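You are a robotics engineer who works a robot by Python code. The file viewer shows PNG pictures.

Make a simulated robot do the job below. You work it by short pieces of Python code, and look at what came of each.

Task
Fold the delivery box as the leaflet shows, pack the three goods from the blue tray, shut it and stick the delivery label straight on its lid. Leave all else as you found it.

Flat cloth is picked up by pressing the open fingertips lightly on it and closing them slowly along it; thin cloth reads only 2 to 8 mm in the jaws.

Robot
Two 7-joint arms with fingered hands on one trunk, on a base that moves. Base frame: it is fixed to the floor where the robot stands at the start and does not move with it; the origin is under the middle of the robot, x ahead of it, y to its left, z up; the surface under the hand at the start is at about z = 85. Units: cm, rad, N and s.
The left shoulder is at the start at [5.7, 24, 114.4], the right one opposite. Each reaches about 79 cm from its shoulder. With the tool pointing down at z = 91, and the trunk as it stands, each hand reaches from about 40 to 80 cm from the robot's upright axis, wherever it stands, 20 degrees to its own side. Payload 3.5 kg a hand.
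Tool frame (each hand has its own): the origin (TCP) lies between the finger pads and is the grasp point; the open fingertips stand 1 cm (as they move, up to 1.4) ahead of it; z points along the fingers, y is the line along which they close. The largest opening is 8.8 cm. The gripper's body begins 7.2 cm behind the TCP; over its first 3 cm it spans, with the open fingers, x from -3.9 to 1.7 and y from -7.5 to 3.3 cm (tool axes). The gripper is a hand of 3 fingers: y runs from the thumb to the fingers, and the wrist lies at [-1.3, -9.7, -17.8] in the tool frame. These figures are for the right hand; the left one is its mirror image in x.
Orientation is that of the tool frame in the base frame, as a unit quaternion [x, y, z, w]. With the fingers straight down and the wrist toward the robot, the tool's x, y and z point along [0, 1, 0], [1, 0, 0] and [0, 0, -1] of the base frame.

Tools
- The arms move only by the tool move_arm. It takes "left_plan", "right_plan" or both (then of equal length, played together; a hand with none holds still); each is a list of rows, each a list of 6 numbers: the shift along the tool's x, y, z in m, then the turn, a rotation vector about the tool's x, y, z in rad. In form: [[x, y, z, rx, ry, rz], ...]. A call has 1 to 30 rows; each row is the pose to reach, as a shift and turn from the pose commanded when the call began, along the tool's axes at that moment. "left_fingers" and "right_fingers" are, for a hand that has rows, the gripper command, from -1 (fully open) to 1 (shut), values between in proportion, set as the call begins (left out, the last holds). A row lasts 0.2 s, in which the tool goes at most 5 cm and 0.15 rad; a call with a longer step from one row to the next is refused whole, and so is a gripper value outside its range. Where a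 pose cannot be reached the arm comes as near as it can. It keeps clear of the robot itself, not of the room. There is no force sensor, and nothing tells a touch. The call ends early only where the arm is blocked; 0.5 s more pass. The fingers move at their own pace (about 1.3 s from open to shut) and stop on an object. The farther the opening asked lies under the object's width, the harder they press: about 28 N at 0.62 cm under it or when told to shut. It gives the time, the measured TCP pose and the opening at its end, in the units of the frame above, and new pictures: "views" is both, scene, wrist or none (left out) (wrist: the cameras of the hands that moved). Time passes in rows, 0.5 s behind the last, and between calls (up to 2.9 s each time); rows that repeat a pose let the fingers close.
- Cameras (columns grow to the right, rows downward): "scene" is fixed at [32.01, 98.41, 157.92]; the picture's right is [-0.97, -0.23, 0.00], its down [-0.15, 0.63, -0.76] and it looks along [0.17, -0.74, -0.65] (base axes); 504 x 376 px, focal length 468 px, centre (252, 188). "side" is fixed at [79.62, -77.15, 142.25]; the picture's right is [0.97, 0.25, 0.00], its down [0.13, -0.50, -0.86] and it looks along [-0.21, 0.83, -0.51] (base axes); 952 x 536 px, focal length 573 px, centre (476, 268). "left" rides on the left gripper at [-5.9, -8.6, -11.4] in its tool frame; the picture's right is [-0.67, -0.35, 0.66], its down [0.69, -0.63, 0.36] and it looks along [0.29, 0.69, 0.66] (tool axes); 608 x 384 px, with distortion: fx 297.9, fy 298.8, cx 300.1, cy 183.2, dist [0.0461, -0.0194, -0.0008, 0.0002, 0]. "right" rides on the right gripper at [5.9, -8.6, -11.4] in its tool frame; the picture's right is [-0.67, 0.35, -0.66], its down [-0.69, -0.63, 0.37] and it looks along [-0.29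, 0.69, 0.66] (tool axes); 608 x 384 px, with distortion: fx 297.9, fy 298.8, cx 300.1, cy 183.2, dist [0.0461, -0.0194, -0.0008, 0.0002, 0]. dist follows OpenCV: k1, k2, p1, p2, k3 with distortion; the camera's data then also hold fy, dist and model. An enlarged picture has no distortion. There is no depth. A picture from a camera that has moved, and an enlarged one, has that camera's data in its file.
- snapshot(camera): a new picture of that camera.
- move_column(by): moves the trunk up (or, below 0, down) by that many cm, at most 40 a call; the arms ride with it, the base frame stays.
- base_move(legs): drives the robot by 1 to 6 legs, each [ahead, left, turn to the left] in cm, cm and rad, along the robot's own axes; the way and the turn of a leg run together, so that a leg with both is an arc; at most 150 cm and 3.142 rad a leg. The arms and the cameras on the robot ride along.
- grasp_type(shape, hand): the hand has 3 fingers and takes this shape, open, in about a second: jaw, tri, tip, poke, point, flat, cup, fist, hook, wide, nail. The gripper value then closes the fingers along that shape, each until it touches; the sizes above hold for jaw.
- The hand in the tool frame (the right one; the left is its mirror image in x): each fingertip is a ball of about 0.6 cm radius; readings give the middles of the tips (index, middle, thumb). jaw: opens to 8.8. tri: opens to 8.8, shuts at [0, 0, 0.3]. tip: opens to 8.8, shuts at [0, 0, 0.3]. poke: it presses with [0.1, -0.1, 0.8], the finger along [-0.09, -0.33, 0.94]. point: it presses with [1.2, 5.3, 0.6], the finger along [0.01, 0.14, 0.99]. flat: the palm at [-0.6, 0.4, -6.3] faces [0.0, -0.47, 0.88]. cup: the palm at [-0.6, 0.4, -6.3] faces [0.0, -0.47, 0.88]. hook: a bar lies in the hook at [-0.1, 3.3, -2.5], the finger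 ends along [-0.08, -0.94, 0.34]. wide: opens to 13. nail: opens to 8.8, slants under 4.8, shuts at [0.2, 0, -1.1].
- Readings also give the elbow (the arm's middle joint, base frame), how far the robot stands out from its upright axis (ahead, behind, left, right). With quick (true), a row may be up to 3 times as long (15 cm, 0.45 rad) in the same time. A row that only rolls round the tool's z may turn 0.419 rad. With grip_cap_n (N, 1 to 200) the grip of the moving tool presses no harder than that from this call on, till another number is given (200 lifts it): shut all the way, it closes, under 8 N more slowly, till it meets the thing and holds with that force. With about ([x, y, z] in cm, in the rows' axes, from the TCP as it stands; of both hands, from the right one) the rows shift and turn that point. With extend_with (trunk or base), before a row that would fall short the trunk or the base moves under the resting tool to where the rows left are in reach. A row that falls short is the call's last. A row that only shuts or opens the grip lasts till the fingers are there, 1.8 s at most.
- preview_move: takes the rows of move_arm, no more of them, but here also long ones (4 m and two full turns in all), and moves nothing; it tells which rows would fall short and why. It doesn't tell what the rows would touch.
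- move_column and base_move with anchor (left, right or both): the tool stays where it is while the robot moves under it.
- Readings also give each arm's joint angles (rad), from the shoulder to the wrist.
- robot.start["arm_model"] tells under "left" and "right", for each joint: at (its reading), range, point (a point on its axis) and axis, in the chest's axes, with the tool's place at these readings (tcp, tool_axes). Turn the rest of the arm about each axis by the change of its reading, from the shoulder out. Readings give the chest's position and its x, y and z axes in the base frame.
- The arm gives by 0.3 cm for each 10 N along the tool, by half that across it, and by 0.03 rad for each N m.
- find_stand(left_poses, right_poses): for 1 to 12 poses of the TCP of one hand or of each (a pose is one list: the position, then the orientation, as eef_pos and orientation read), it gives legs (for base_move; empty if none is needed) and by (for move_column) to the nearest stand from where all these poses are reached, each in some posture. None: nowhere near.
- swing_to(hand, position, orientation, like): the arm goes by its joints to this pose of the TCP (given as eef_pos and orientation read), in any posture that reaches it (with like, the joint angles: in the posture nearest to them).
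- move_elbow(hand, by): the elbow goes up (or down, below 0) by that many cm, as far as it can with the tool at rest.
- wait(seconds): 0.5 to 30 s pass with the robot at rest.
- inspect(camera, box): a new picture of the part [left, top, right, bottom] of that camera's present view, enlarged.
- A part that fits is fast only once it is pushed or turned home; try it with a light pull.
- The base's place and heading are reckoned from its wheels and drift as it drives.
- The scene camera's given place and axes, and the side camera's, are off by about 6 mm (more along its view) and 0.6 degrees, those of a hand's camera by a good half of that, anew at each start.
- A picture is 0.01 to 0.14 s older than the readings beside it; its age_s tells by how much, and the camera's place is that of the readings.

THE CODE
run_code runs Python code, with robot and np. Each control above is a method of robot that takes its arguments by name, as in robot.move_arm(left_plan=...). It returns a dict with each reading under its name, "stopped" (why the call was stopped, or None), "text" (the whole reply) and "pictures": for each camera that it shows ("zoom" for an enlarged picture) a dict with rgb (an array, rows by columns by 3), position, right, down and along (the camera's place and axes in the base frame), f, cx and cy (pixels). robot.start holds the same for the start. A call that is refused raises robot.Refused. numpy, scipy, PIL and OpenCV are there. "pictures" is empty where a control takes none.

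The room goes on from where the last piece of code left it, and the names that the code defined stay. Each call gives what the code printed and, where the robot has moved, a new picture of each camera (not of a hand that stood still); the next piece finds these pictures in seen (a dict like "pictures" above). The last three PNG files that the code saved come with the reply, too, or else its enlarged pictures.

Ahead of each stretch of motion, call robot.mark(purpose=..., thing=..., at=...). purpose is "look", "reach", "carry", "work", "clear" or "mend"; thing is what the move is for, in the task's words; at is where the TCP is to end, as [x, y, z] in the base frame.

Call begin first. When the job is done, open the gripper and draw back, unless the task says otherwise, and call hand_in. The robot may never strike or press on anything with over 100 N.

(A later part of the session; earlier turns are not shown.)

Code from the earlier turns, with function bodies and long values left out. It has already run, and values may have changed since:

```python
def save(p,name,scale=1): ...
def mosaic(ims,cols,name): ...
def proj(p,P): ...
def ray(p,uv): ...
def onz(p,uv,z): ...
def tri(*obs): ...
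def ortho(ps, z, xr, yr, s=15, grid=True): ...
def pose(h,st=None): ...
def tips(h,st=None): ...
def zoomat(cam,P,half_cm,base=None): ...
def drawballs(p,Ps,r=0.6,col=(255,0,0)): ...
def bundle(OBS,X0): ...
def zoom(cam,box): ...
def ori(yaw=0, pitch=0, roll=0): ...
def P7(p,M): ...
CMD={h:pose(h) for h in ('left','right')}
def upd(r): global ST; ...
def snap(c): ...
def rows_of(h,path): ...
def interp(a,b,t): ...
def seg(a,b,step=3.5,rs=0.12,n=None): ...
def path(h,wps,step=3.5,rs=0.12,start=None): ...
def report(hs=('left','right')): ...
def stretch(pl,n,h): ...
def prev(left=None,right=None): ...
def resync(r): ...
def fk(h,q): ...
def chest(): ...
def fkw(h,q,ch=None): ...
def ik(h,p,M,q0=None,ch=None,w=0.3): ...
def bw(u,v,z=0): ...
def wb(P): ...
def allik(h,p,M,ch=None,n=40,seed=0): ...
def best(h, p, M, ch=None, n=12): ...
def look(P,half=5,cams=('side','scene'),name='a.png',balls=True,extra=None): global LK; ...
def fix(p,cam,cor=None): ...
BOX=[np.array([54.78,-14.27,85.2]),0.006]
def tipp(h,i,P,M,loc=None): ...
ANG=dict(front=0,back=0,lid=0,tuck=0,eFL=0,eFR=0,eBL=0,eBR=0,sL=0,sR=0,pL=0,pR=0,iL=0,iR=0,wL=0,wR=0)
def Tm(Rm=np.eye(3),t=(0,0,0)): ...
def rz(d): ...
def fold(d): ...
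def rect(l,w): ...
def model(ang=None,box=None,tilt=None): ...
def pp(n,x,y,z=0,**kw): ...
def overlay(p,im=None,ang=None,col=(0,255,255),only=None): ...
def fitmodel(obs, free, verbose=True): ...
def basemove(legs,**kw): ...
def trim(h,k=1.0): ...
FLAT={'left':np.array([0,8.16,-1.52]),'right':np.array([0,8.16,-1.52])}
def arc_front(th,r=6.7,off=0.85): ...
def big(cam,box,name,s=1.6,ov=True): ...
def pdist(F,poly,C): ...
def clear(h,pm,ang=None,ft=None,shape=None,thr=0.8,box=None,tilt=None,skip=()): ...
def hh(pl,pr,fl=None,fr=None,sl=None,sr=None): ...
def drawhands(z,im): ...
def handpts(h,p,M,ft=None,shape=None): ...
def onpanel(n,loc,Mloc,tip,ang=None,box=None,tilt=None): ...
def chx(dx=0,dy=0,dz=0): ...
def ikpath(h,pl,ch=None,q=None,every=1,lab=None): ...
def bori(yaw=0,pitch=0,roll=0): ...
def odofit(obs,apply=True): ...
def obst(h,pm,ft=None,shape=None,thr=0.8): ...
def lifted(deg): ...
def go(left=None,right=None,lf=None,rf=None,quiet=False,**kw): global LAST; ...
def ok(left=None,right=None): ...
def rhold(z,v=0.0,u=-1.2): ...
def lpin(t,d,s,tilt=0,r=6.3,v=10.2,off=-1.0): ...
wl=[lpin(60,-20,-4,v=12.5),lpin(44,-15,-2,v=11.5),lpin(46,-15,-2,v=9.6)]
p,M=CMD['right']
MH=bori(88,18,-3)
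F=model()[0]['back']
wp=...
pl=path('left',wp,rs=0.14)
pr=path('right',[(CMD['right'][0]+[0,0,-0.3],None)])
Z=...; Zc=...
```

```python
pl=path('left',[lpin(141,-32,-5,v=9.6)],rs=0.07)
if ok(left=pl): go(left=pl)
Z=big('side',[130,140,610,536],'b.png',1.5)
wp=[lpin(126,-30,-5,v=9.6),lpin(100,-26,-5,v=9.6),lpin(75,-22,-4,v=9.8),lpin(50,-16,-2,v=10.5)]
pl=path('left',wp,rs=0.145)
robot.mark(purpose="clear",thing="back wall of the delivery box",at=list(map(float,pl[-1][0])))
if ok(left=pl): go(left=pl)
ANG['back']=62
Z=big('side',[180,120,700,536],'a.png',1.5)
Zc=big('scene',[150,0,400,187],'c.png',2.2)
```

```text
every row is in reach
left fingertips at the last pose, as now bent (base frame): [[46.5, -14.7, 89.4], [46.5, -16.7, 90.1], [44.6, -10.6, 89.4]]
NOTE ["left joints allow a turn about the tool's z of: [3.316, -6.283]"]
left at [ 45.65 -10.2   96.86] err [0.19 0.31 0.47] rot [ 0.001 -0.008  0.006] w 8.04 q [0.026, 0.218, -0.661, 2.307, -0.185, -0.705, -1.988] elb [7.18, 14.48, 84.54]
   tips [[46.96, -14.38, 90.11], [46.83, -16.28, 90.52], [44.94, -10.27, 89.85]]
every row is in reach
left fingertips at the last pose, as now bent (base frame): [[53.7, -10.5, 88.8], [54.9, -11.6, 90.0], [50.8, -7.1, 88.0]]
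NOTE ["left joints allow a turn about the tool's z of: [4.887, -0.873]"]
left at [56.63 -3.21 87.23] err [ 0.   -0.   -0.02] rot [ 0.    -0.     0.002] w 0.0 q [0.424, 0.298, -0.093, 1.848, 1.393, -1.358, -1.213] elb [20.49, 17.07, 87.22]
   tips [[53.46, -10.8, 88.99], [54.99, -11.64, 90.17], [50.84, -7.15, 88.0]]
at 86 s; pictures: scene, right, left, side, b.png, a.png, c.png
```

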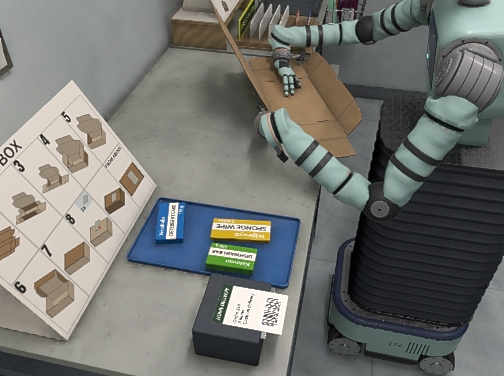

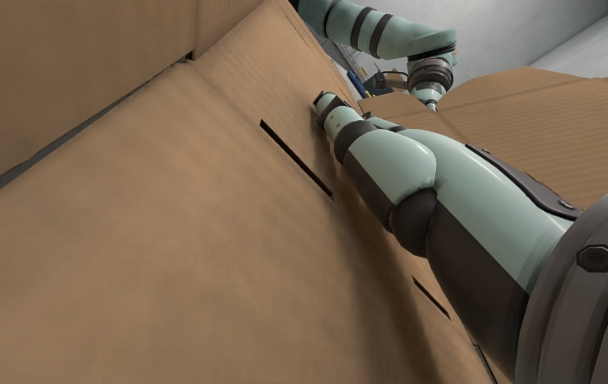

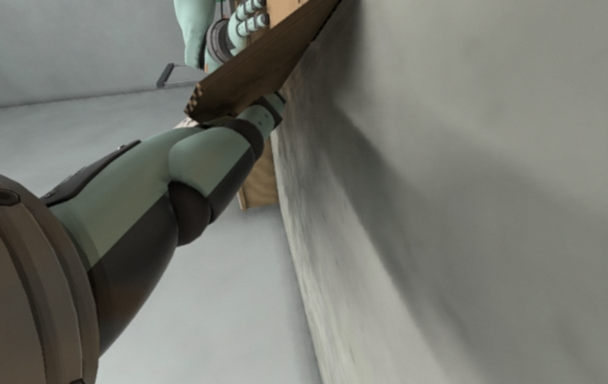

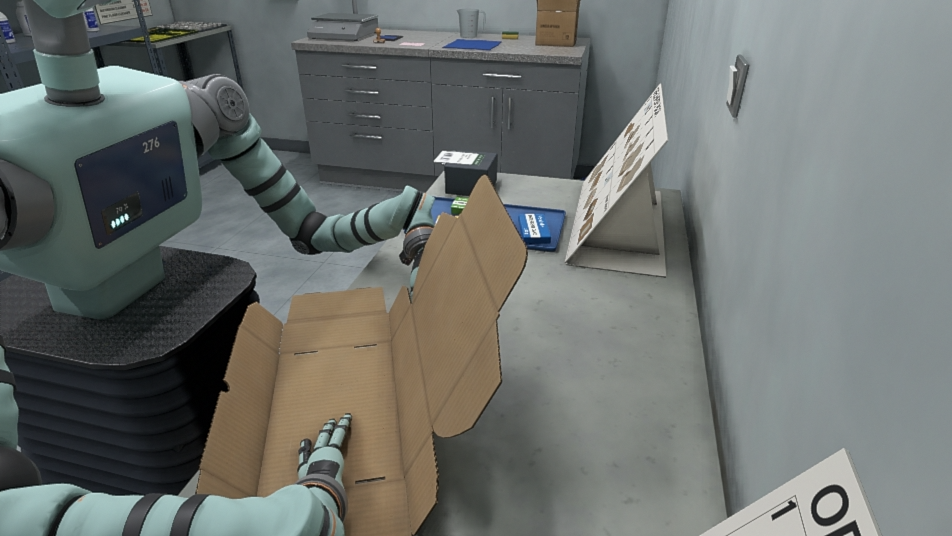

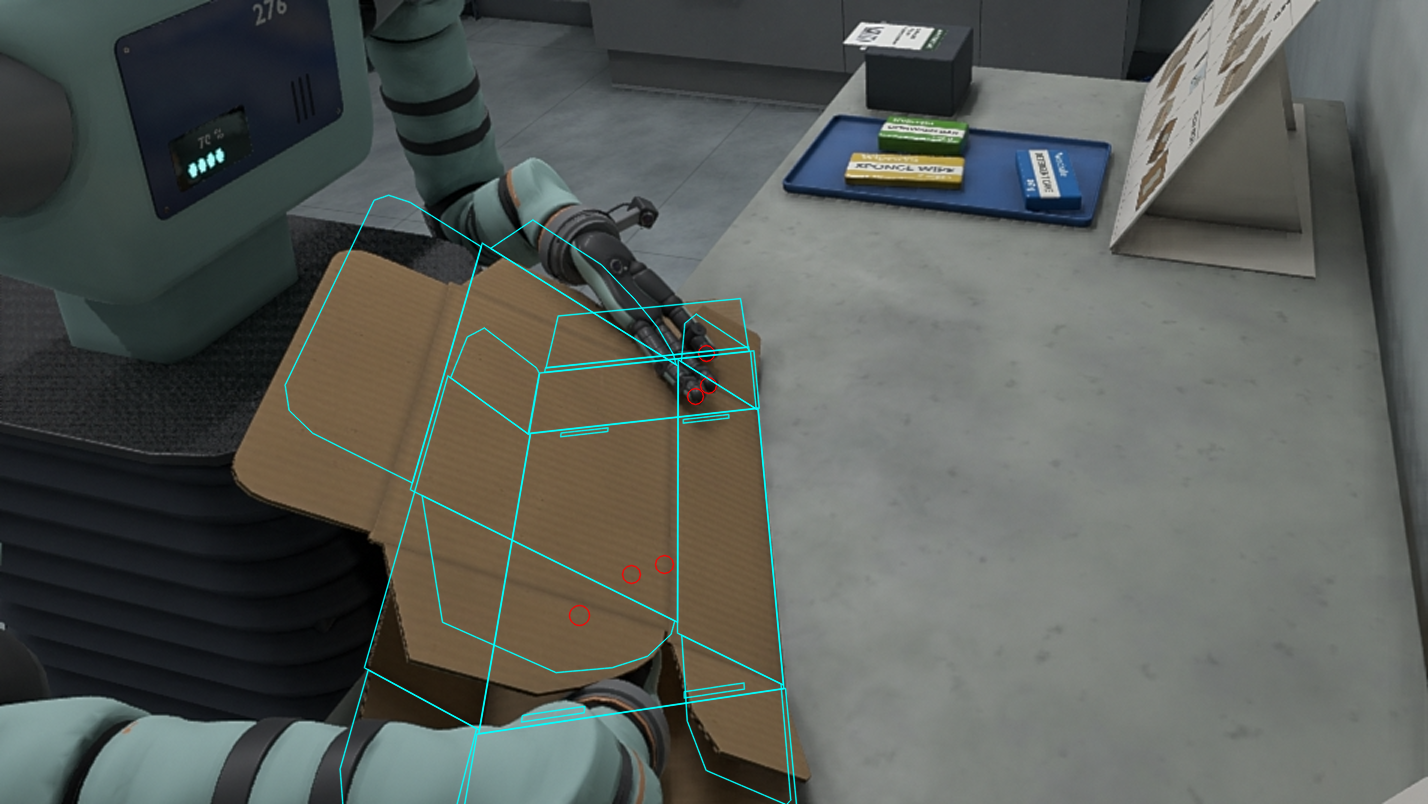

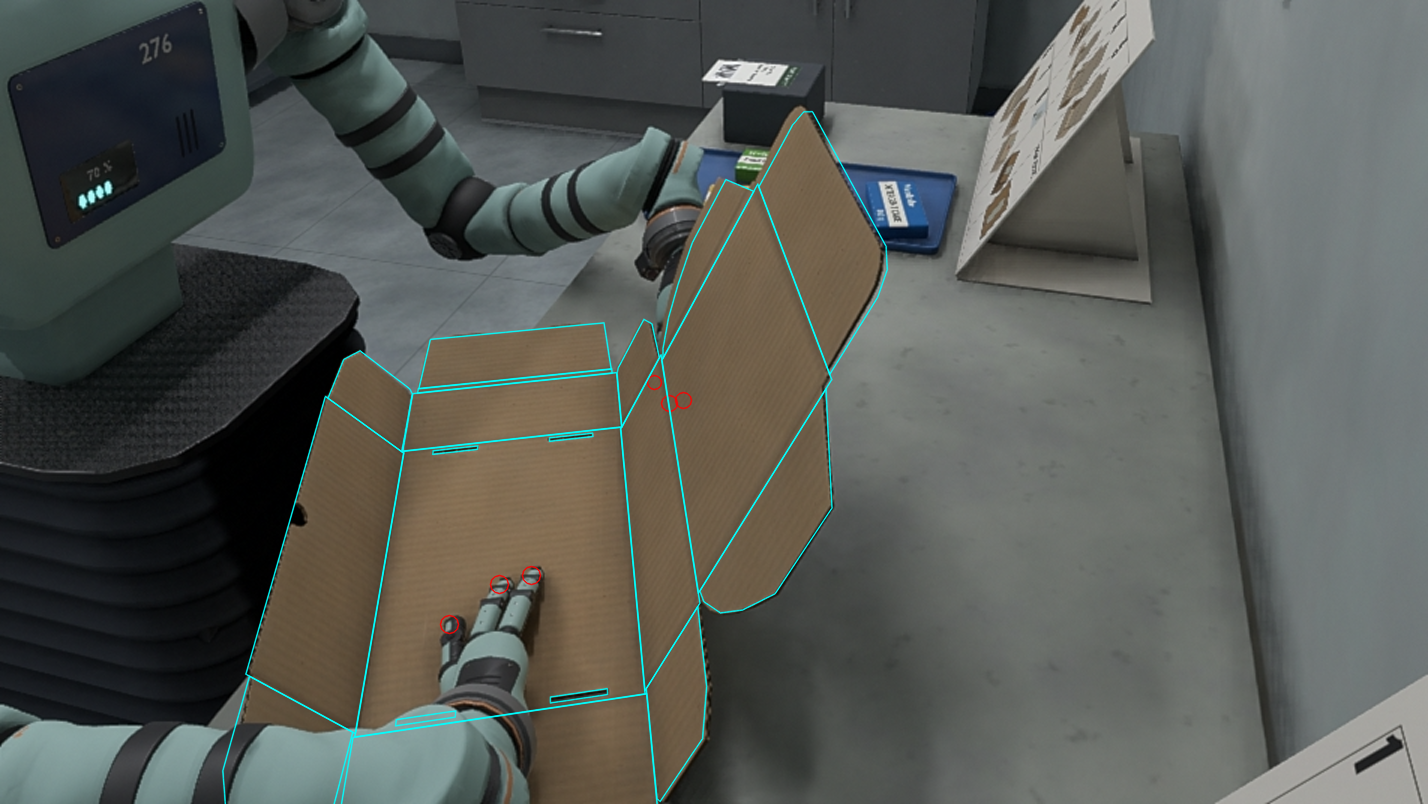

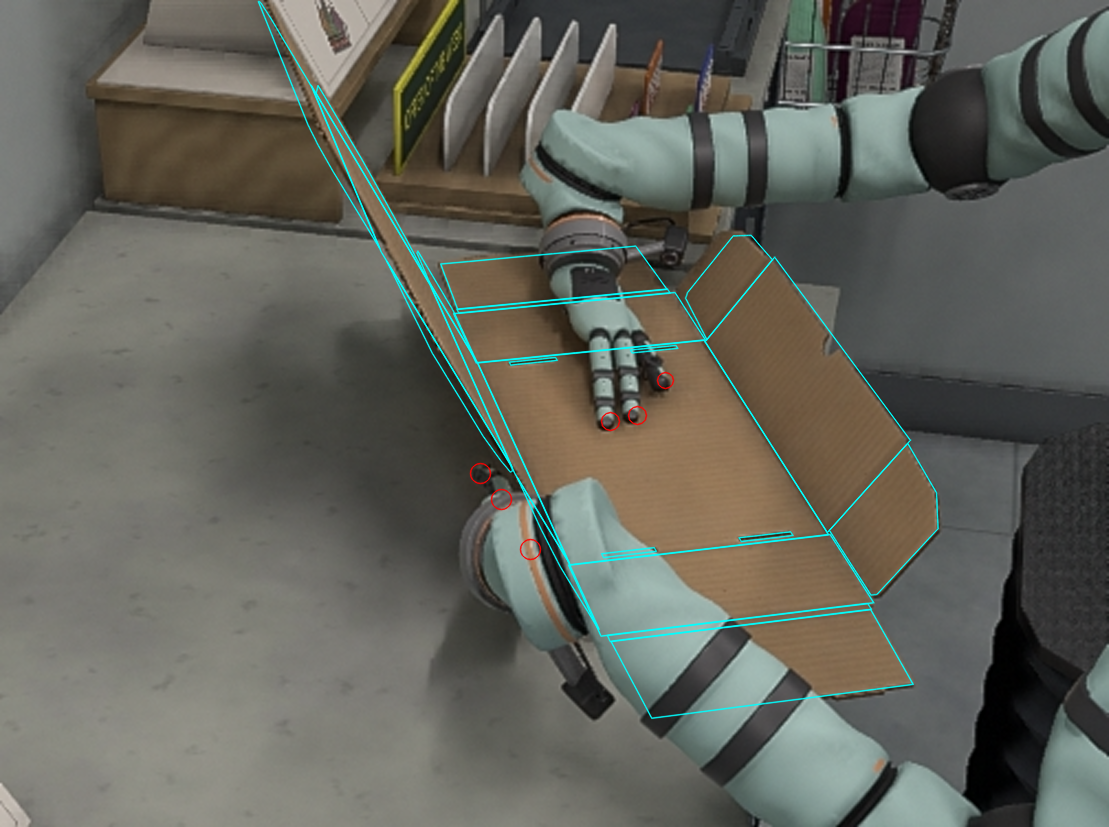

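```python
ANG['back']=62.5
def earpush(n,al,Mloc,tip,d=5.0,l=6.0,off=0.9):
    par='back' if n[1]=='B' else 'front'; s={'eFL':-1,'eFR':1,'eBL':1,'eBR':-1}[n]; a=np.radians(al)
    return onpanel(par,(d,s*(13.3+l*np.cos(a)+off*np.sin(a)),l*np.sin(a)-off*np.cos(a)),Mloc,tip)
def angle_by(h,pm,n,lo,hi,ft=None,shape=None):
    # smallest angle of panel n (from hi down) at which the hand touches it
    C,r,nm=handpts(h,pm[0],pm[1],ft,shape)
    for a in np.arange(hi,lo,-2.0):
        F,W=model({n:a}); poly=((W[n]-F[n][:3,3])@F[n][:3,:3])[:,:2]; d=pdist(F[n],poly,C)-r
        if d.min()<0: return a,nm[d.argmin()]
    return None
Ml=ori(-90-20,28+3)
als=[0,25,50,75,100,120]
wp=[onpanel('back',(5.6,15,-2.2),Ml,FLAT['left']),earpush('eBL',-8,Ml,FLAT['left'])]+[earpush('eBL',a,Ml,FLAT['left'],off=1.2) for a in als[1:]]
for a in wp: 
    an=angle_by('left',a,'eBL',-30,170); print(an,clear('left',a,{'eBL':an[0]+2 if an else 0},thr=0.3))
pl=path('left',wp,step=3)
ok(left=pl)
```

```text
(np.float64(12.0), 'f0') f0-eBL 0.2
(np.float64(4.0), 'f0') f0-eBL 0.2
(np.float64(28.0), 'tip1') f1-eBL 0.3, tip1-eBL 0.1
(np.float64(56.0), 'tip1') tip1-eBL 0.2
(np.float64(80.0), 'tip1') tip1-eBL 0.1
(np.float64(104.0), 'tip1') tip1-eBL 0.2
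(np.float64(122.0), 'tip1') tip1-eBL 0.2
every row is in reach
left fingertips at the last pose, as now bent (base frame): [[46.1, -13.2, 91.8], [47.4, -14.3, 93.1], [43.9, -9.2, 90.9]]
at 86 s; pictures: scene, side
```

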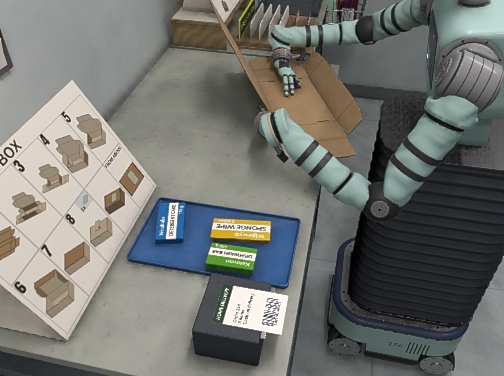

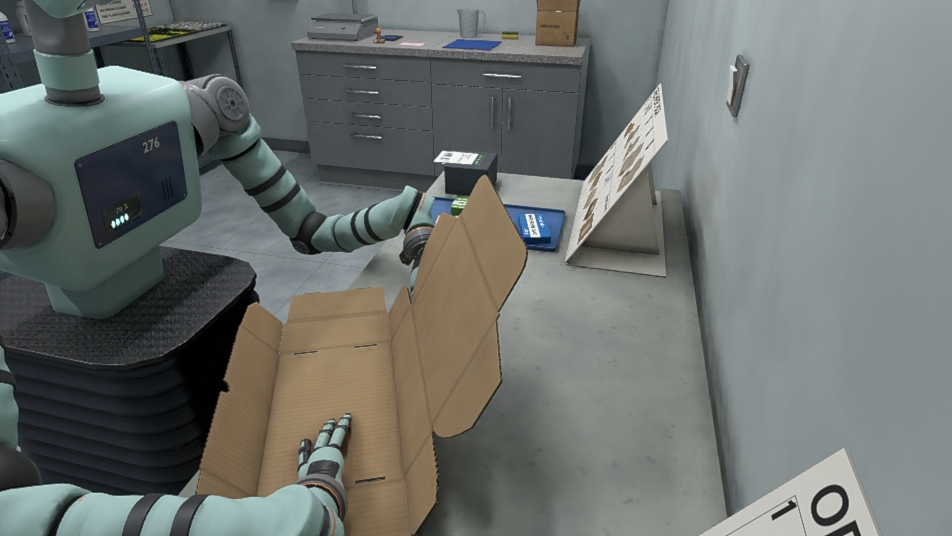

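```python
robot.mark(purpose="work",thing="back left ear of the delivery box",at=list(map(float,pl[-1][0])))
go(left=pl); ANG['eBL']=120
Z=big('side',[230,200,530,400],'b.png',1.3)
out=path('left',[earpush('eBL',85,Ml,FLAT['left'],off=1.6),onpanel('back',(7.5,22,7.5),Ml,FLAT['left'])],step=3.5)
robot.mark(purpose="clear",thing="back left ear of the delivery box",at=list(map(float,out[-1][0])))
if ok(left=out): go(left=out)
ANG['eBL']=58
Z=big('side',[230,200,530,400],'a.png',1.3)
```

```text
NOTE ["left joints allow a turn about the tool's z of: [4.887, -0.873]"]
left at [50.02 -5.64 91.62] err [ 0.02  0.   -0.03] rot [-0.001  0.002 -0.   ] w 0.0 q [0.323, 0.302, -0.195, 2.21, 1.216, -1.457, -1.093] elb [17.16, 17.12, 86.45]
   tips [[46.28, -13.17, 91.78], [47.25, -14.44, 93.25], [44.02, -9.26, 90.88]]
every row is in reach
left fingertips at the last pose, as now bent (base frame): [[41.3, -3.7, 94.8], [42.5, -4.8, 96.2], [39.1, 0.3, 93.9]]
NOTE ["left joints allow a turn about the tool's z of: [3.665, -1.047]"]
left at [45.17  3.92 94.48] err [ 0.02  0.06 -0.18] rot [-0.001  0.002 -0.   ] w 0.0 q [0.145, 0.543, 0.075, 2.389, 1.571, -1.482, -1.114] elb [11.74, 25.1, 88.61]
   tips [[41.43, -3.61, 94.64], [42.97, -4.47, 95.84], [39.17, 0.3, 93.74]]
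at 91 s; pictures: scene, right, left, side, b.png, a.png
```

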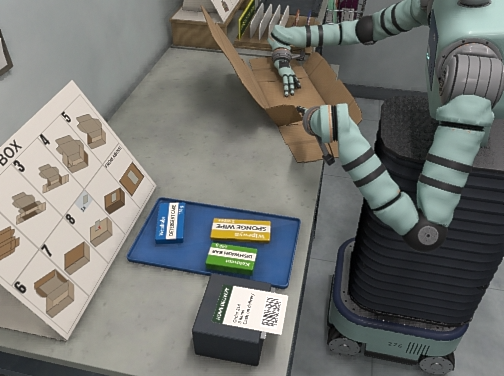

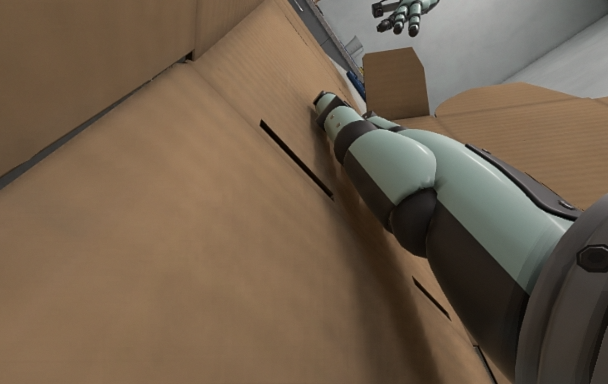

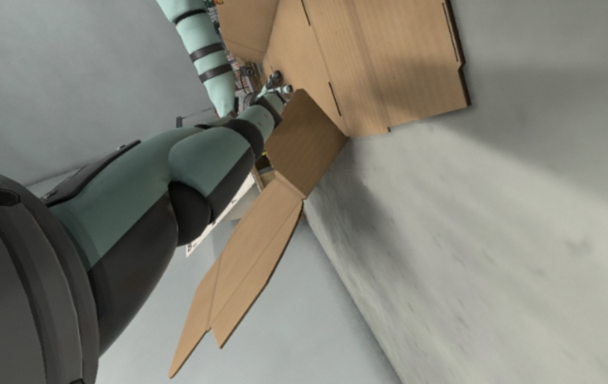

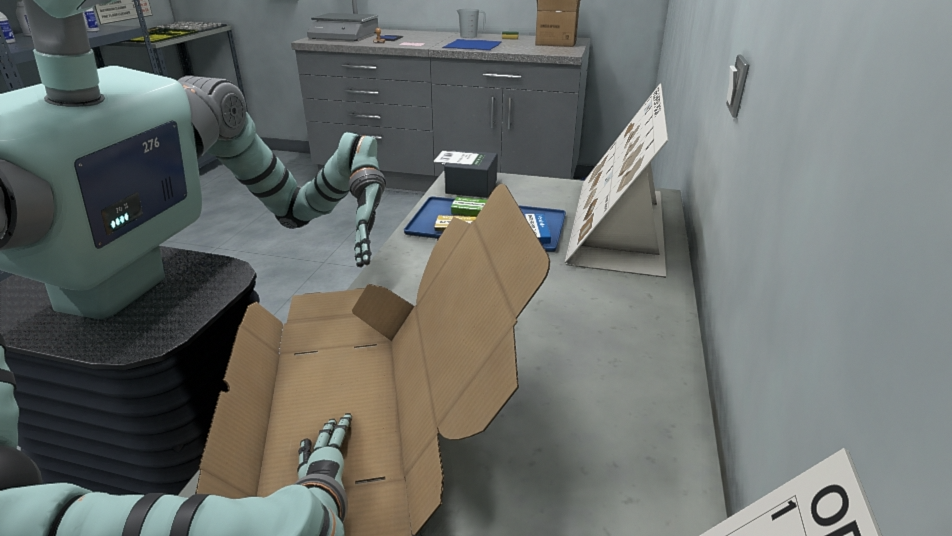

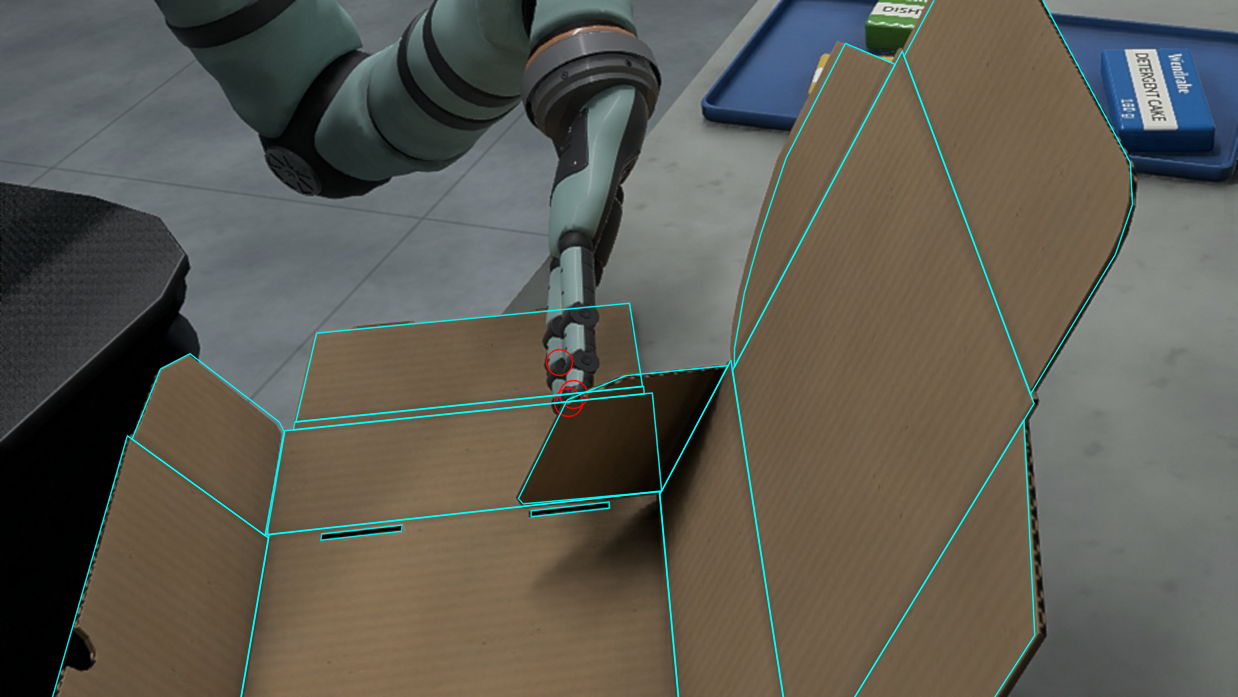

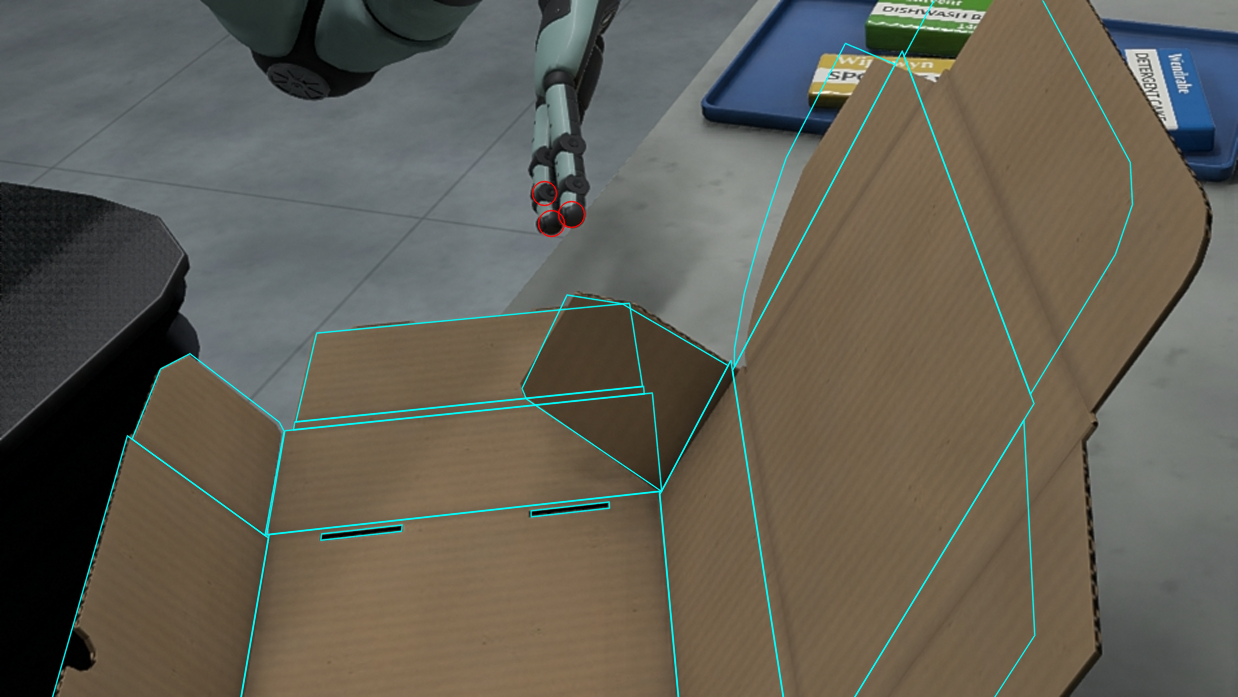

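```python
ANG.update(back=57,eBL=60,eFR=-3)
p,M=CMD['right']
gpre=pp('front',11.5,7,-0.12)
pr=path('right',[(p+[0,0,3.5],M,1.8),(p+[-1,0,8],bori(75,14),3),(gpre+[9,-2,4],bori(20,15))],rs=0.14)
pl=path('left',[([50,10,99],ori(-55,0,0))],rs=0.14)
for a in pr[::2]: print(clear('right',a,thr=0.6,skip=['base']))
for a in pl[::2]: print(clear('left',a,thr=0.6))
ok(left=pl,right=pr); print(gpre,len(pl),len(pr))
```

```text
f1-table 0.6










every row is in reach
left fingertips at the last pose, as now bent (base frame): [[53.8, 2.8, 101.1], [55.7, 3.5, 100.3], [49.9, 4.2, 103.0]]
right fingertips at the last pose, as now bent (base frame): [[48.8, -35.3, 102.5], [50.8, -36.0, 102.2], [44.5, -36.3, 103.5]]
[ 35.491 -39.151  94.3  ] 9 11
at 91 s; pictures: scene, side
```

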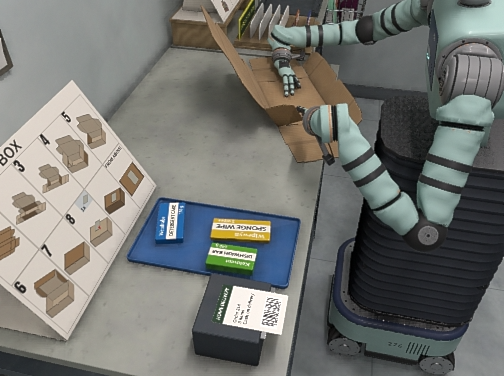

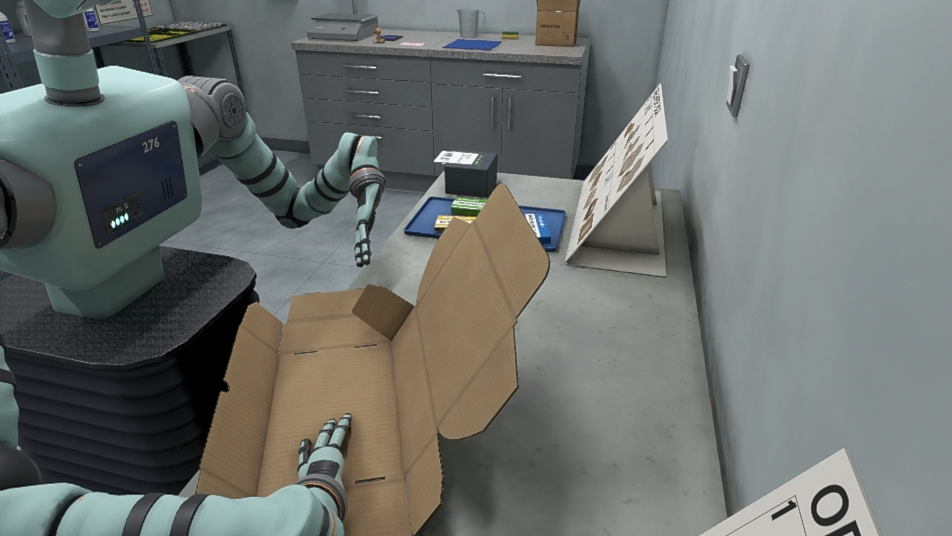

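```python
pr=path('right',[(p+[0,0,3.5],M,1.8),(p+[-1,0,8],bori(75,14),3),(gpre+[13.6,0,2.5],bori(0,22))],rs=0.14)
print([clear('right',a,thr=0.6,skip=['base']) for a in pr[::2]])
robot.mark(purpose="reach",thing="front wall of the delivery box",at=list(map(float,gpre+[0,0,2.5])))
if ok(left=pl,right=pr) and go(left=pl,right=pr):
    r=basemove([[-13.3,0,0]])
    r=robot.grasp_type(shape="jaw",hand="right"); upd(r); trim('left');trim('right')
Z=big('side',[130,140,650,536],'a.png',1.5)
Zc=big('scene',[150,0,420,200],'c.png',2.2)
```

```text
['f1-table 0.6', '', '', '', '', '', '']
every row is in reach
left fingertips at the last pose, as now bent (base frame): [[53.8, 2.8, 101.1], [55.7, 3.5, 100.3], [49.9, 4.2, 103.0]]
right fingertips at the last pose, as now bent (base frame): [[54.7, -35.4, 101.9], [56.3, -36.7, 101.7], [50.2, -34.9, 102.4]]
NOTE ["left joints allow a turn about the tool's z of: [1.222, -1.745]", "right joints allow a turn about the tool's z of: [1.222, -4.712]"]
left at [50.05 10.08 98.92] err [ 0.05  0.08 -0.08] rot [-0.003  0.001 -0.002] w 0.0 q [0.679, 1.033, -0.147, 1.979, 1.993, -1.768, 0.332] elb [24.19, 33.19, 103.22]
   tips [[53.92, 2.89, 100.95], [55.79, 3.53, 100.24], [49.97, 4.27, 102.89]]
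right at [ 49.01 -39.12  96.97] err [-0.08  0.03  0.17] rot [0.001 0.003 0.   ] w 0.0 q [0.246, 1.141, -0.073, 2.34, 1.154, -1.094, 0.763] elb [14.65, -65.48, 101.94]
   tips [[54.66, -35.56, 101.42], [56.21, -36.74, 101.27], [50.15, -34.79, 102.53]]
None [ -9.63  -14.51   -0.002]
left at [36.6   9.98 99.13] err [-1.05 -0.14  0.13] rot [-0.005 -0.004 -0.001] w 0.0 q [0.681, 1.028, -0.15, 1.97, 1.99, -1.768, 0.328] elb [11.69, 32.77, 103.11]
   tips [[40.44, 2.79, 101.2], [42.19, 3.56, 100.43], [36.49, 4.18, 103.12]]
right at [ 35.58 -39.25  97.25] err [-1.06 -0.22  0.45] rot [-0.    -0.004  0.002] w 0.0 q [0.251, 1.138, -0.079, 2.334, 1.154, -1.094, 0.759] elb [1.79, -65.64, 101.95]
   tips [[41.21, -35.69, 101.73], [42.8, -36.88, 101.8], [36.68, -34.91, 102.81]]
at 97 s; pictures: scene, right, left, side, a.png, c.png
```

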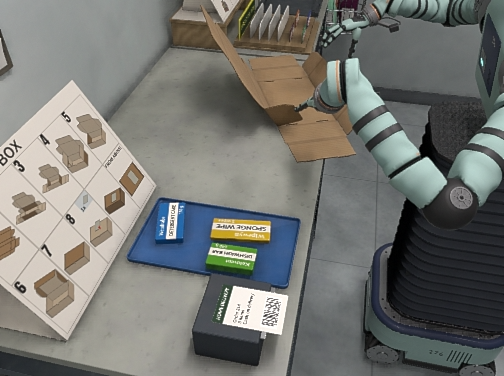

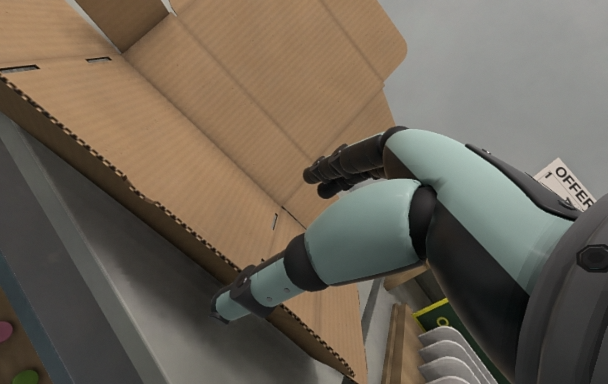

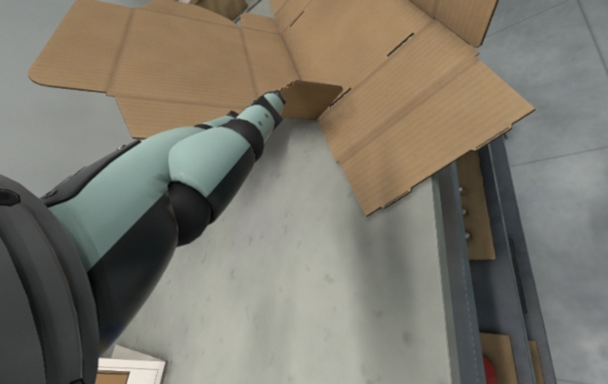

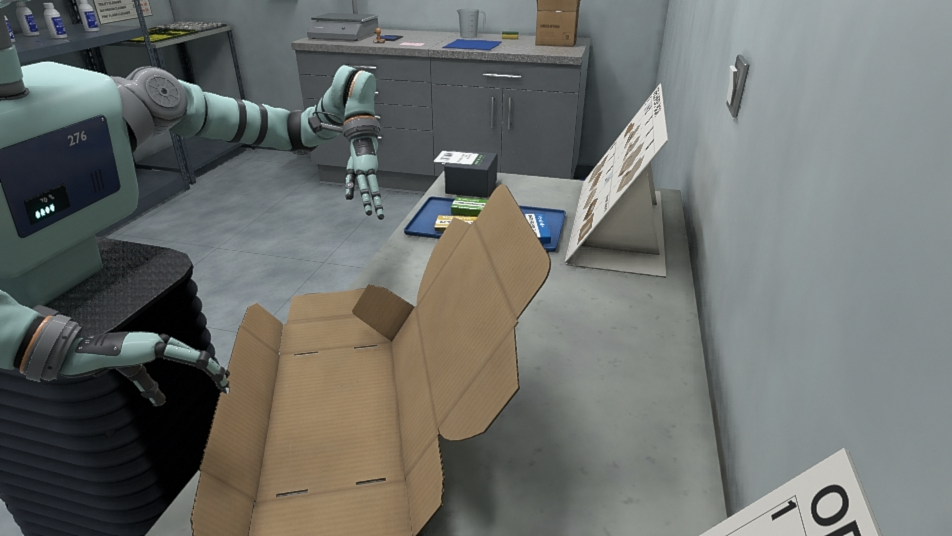

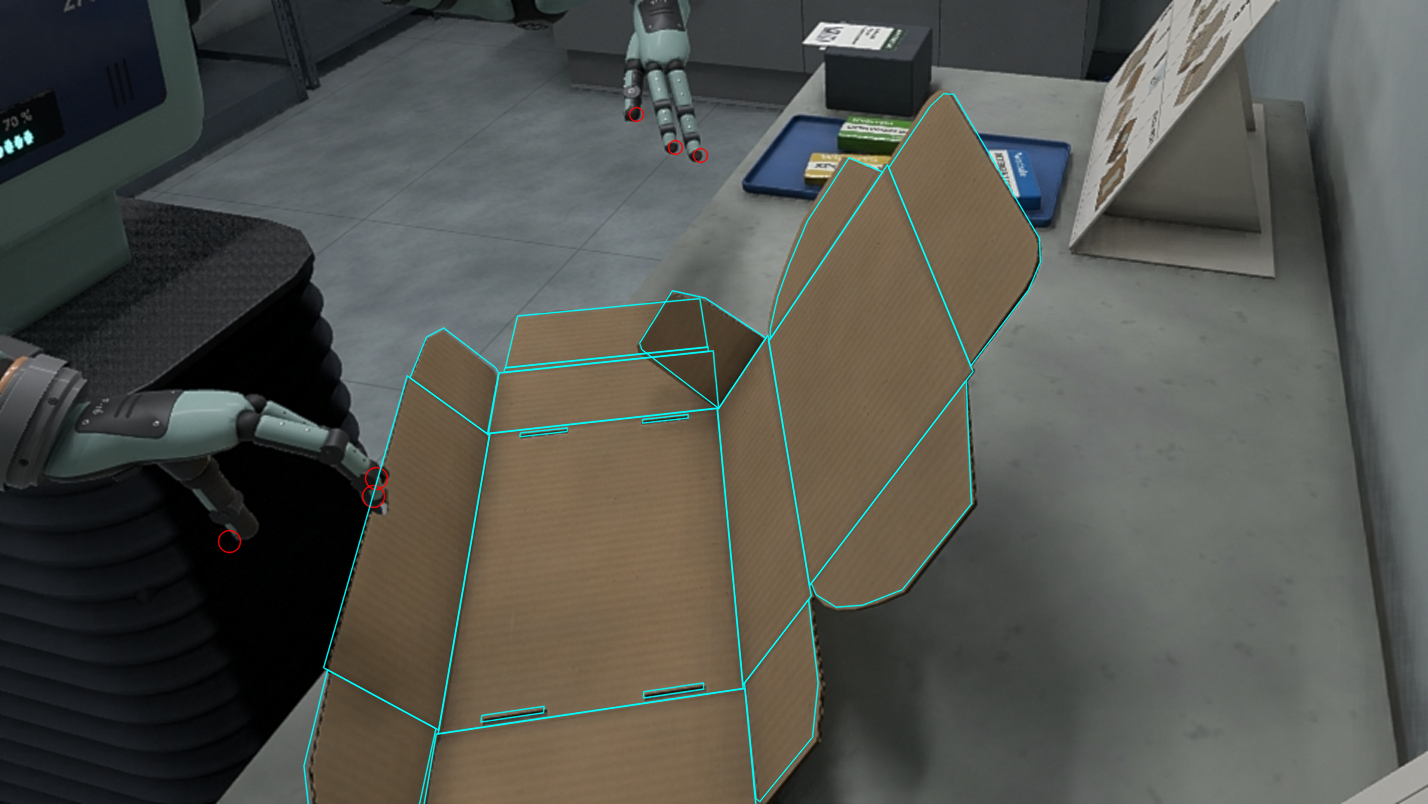

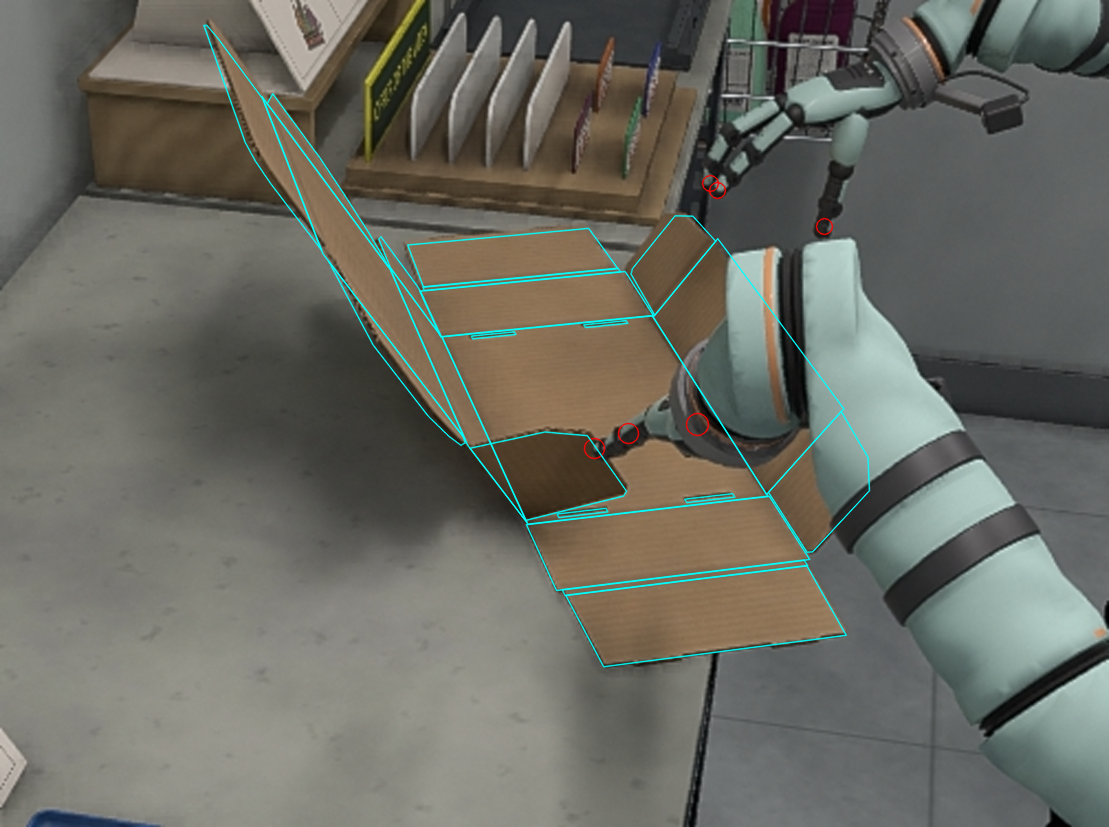

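```python
g=pp('front',6.0,7,-0.12); gM=bori(0,27)
pr=seg(CMD['right'],(g,gM),n=4)
robot.mark(purpose="reach",thing="front wall of the delivery box",at=list(map(float,g)))
tgt=[np.array([40.8,-14.7,85.2]),0.0]
g2=pp('front',6.0,7,-0.12,box=tgt)+[0,0,0.4]
mid=(g+(g2-g)*0.6+[-0.8,-0.8,0.2],ori(7,25))
if ok(right=pr+path('right',[mid,(g2,ori(0,22))],start=pr[-1])):
    go(right=pr,rf=0.3,quiet=True); go(right=[CMD['right']],rf=1,grip_cap_n=30)
    robot.mark(purpose="carry",thing="delivery box, set square at the table edge",at=list(map(float,g2)))
    go(right=path('right',[mid],step=1.6))
BOX[0]=np.array([42.5,-20,85.2]); BOX[1]=0.17
Z=big('side',[130,140,650,536],'a.png',1.5)
```

```text
every row is in reach
right fingertips at the last pose, as now bent (base frame): [[33.1, -21.3, 92.1], [33.3, -22.7, 92.0], [24.5, -21.0, 88.5]]
NOTE ["right joints allow a turn about the tool's z of: [1.571, -0.524]"]
NOTE ["right joints allow a turn about the tool's z of: [1.571, -0.524]"]
right at [ 38.53 -37.75  90.02] err [ 0.04 -0.01  0.11] rot [ 0.004 -0.006 -0.004] w 0.2 q [0.182, 0.909, -0.195, 2.199, 0.855, -0.874, 0.567] elb [0.26, -61.61, 95.61]
   tips [[39.01, -36.91, 90.22], [39.63, -38.44, 90.03], [38.31, -37.84, 89.82]]
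NOTE ["right joints allow a turn about the tool's z of: [0.698, -5.76]"]
right at [ 31.66 -29.03  90.4 ] err [ 0.   -0.11  0.05] rot [ 0.002 -0.004  0.001] w 0.08 q [0.141, 0.394, -0.435, 2.501, 0.326, -1.607, 1.007] elb [-1.49, -48.77, 86.08]
   tips [[32.38, -28.38, 90.57], [32.4, -30.1, 90.43], [31.41, -29.05, 90.2]]
at 103 s; pictures: scene, right, side, a.png
```

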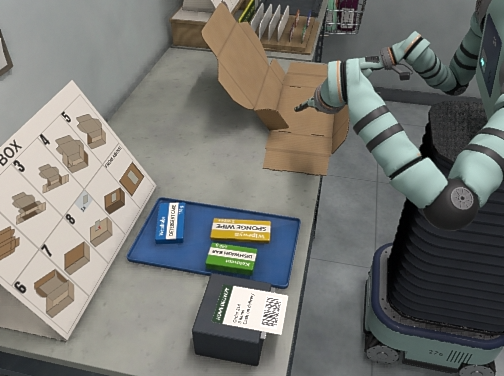

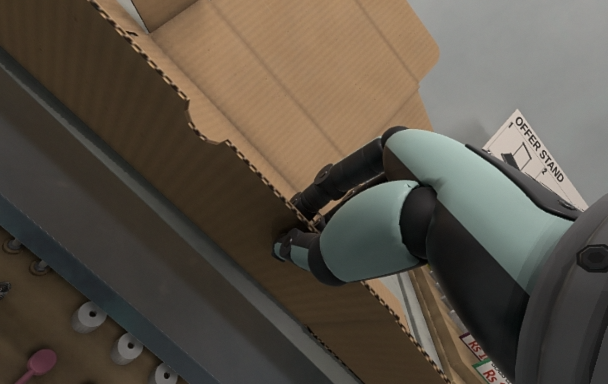

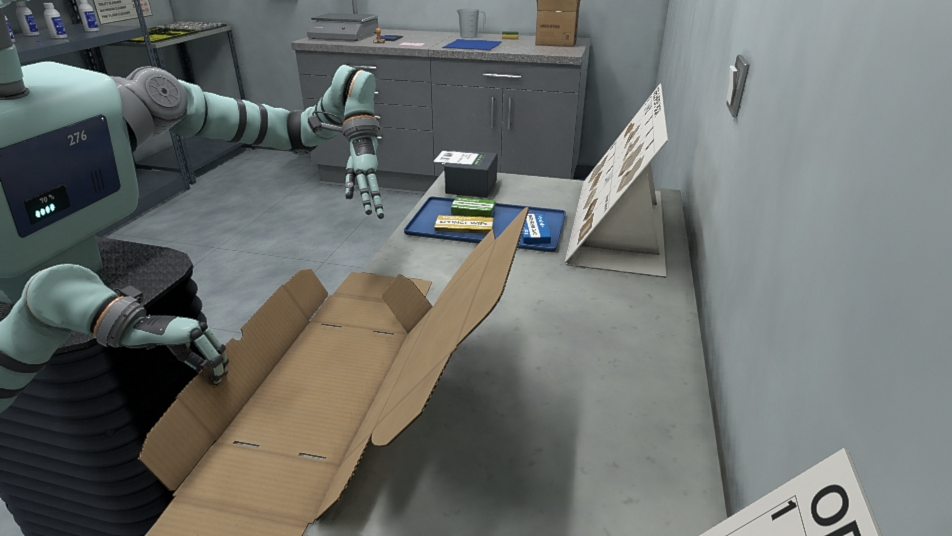

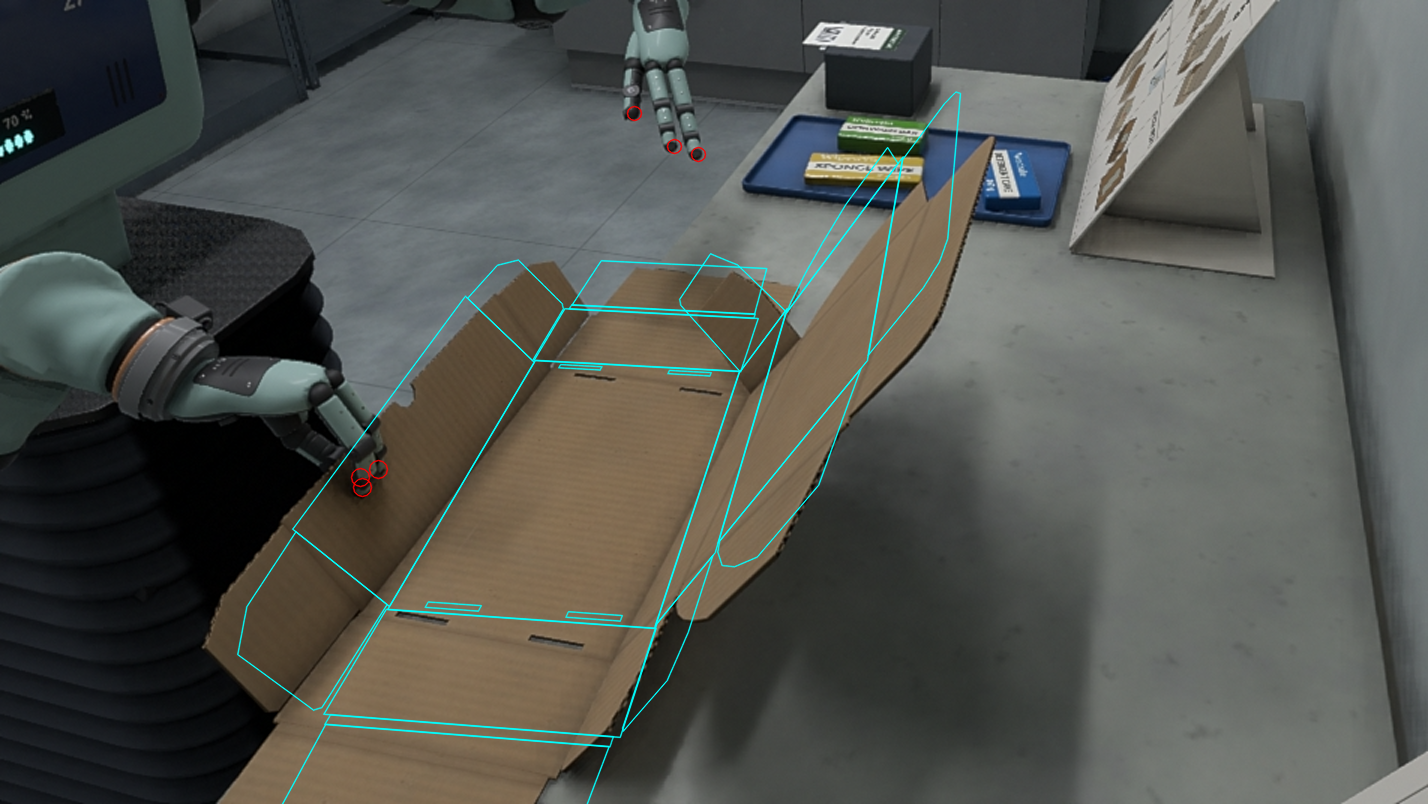

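```python
BOX[1]=0.0; ANG['back']=53
fitmodel([(Z,np.array(uv),n,c) for uv,n,c in [((595,377),'base',(-4.6,12.95)),((700,391),'base',(4.6,12.95)),((422,618),'base',(-4.6,-12.95)),((556,642),'base',(4.6,-12.95)),((638,268),'iL',(7.8,8)),((799,287),'iL',(7.8,-8)),((555,262),'eFL',(8.1,6.05)),((205,646),'eFR',(8.1,-6.05)),((921,183),'wL',(7,-13.6)),((778,555),'wR',(7,7.4)),((850,423),'lid',(16.75,-12.5))]],['xy','yaw','front','back','lid'])
save(overlay(Z),'a.png')
```

```text
BOX [array([ 43.017, -21.205,  85.2  ]), np.float64(0.07369875851687996)] tilt [0 0] {'front': 58.8, 'back': 48.0, 'lid': 8.8} res [ 0.06 -0.19  0.25 -0.3   0.78 -0.19  0.93 -0.37 -0.53 -0.2  -0.26 -0.43 -0.46 -0.19  0.57  0.14  0.26 -0.39 -2.18  2.75  0.57 -0.54]
at 103 s; pictures: a.png
```

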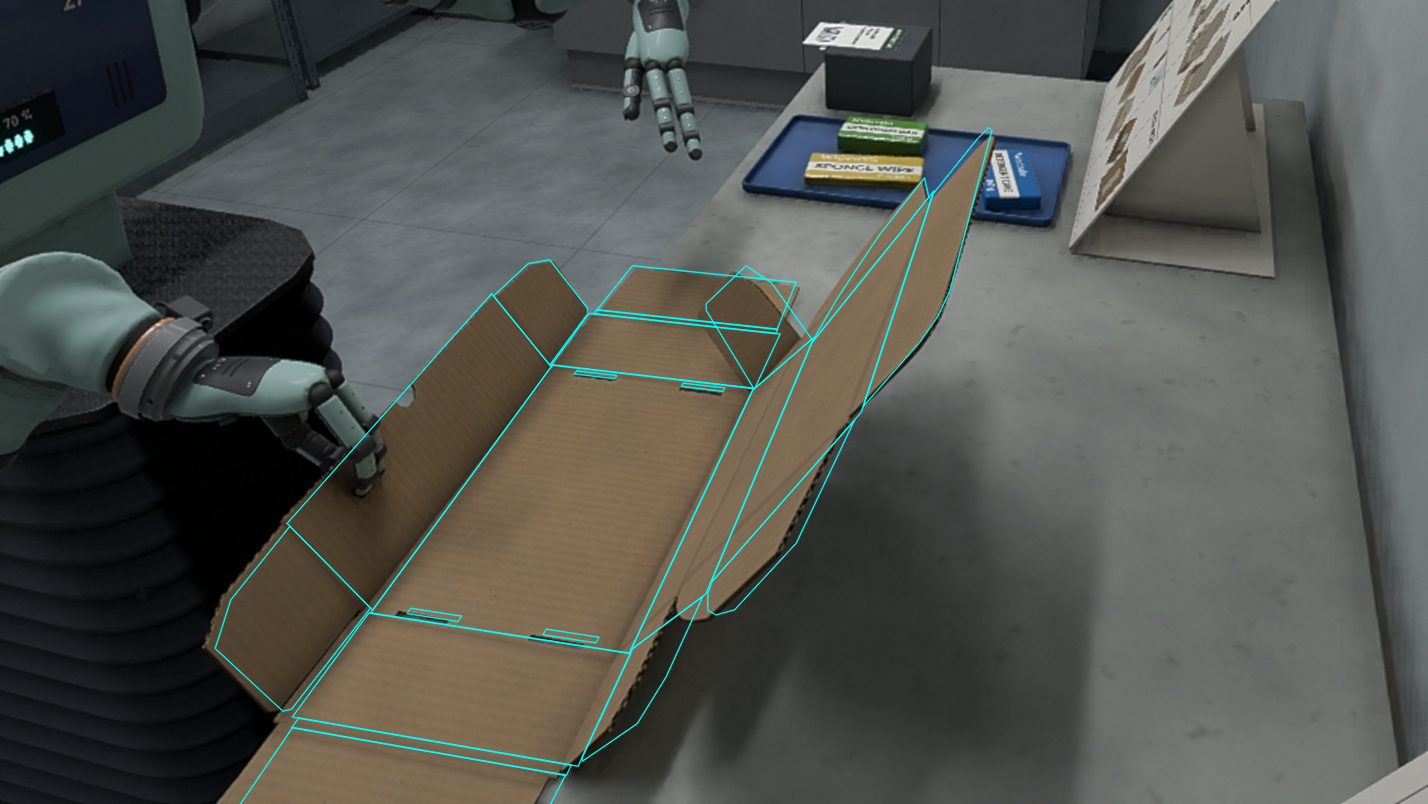

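```python
ANG['lid']=0
fitmodel([(Z,np.array(uv),n,c) for uv,n,c in [((595,377),'base',(-4.6,12.95)),((700,391),'base',(4.6,12.95)),((422,618),'base',(-4.6,-12.95)),((556,642),'base',(4.6,-12.95)),((638,268),'iL',(7.8,8)),((799,287),'iL',(7.8,-8)),((555,262),'eFL',(8.1,6.05)),((205,646),'eFR',(8.1,-6.05)),((921,183),'wL',(7,-13.6)),((778,555),'wR',(7,13.6)),((850,423),'lid',(16.75,-12.5))]],['xy','yaw','front','back','lid'])
```

```text
BOX [array([ 42.781, -21.691,  85.2  ]), np.float64(0.04975567687246148)] tilt [0 0] {'front': 62.4, 'back': 56.9, 'lid': -4.8} res [-0.04  0.03  0.1   0.05  0.06 -0.    0.14 -0.   -0.21 -0.02  0.   -0.04 -0.03 -0.18 -0.02  0.07  0.24 -0.03 -0.17 -0.05 -0.07  0.09]
at 103 s; pictures: none, as the robot has not moved
```

```python
p,M=CMD['right']
pr=path('right',[(p+[-2.3,6.6,0.1],ori(9,23))],step=1.4)
if ok(right=pr): go(right=pr)
BOX[0]=np.array([40.7,-15.7,85.2]); BOX[1]=0.0
Z=big('side',[130,140,650,536],'a.png',1.5)
```

```text
every row is in reach
right fingertips at the last pose, as now bent (base frame): [[30.0, -21.8, 90.6], [30.2, -23.5, 90.5], [29.1, -22.5, 90.3]]
NOTE ["right joints allow a turn about the tool's z of: [0.524, -5.76]"]
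right at [ 29.35 -22.41  90.47] err [-0.01 -0.09  0.02] rot [ 0.001 -0.004 -0.002] w 0.14 q [0.18, 0.204, -0.637, 2.478, 0.19, -1.773, 1.037] elb [-0.76, -42.79, 84.55]
   tips [[30.14, -21.88, 90.63], [29.91, -23.5, 90.57], [29.09, -22.44, 90.28]]
at 104 s; pictures: scene, right, side, a.png
```

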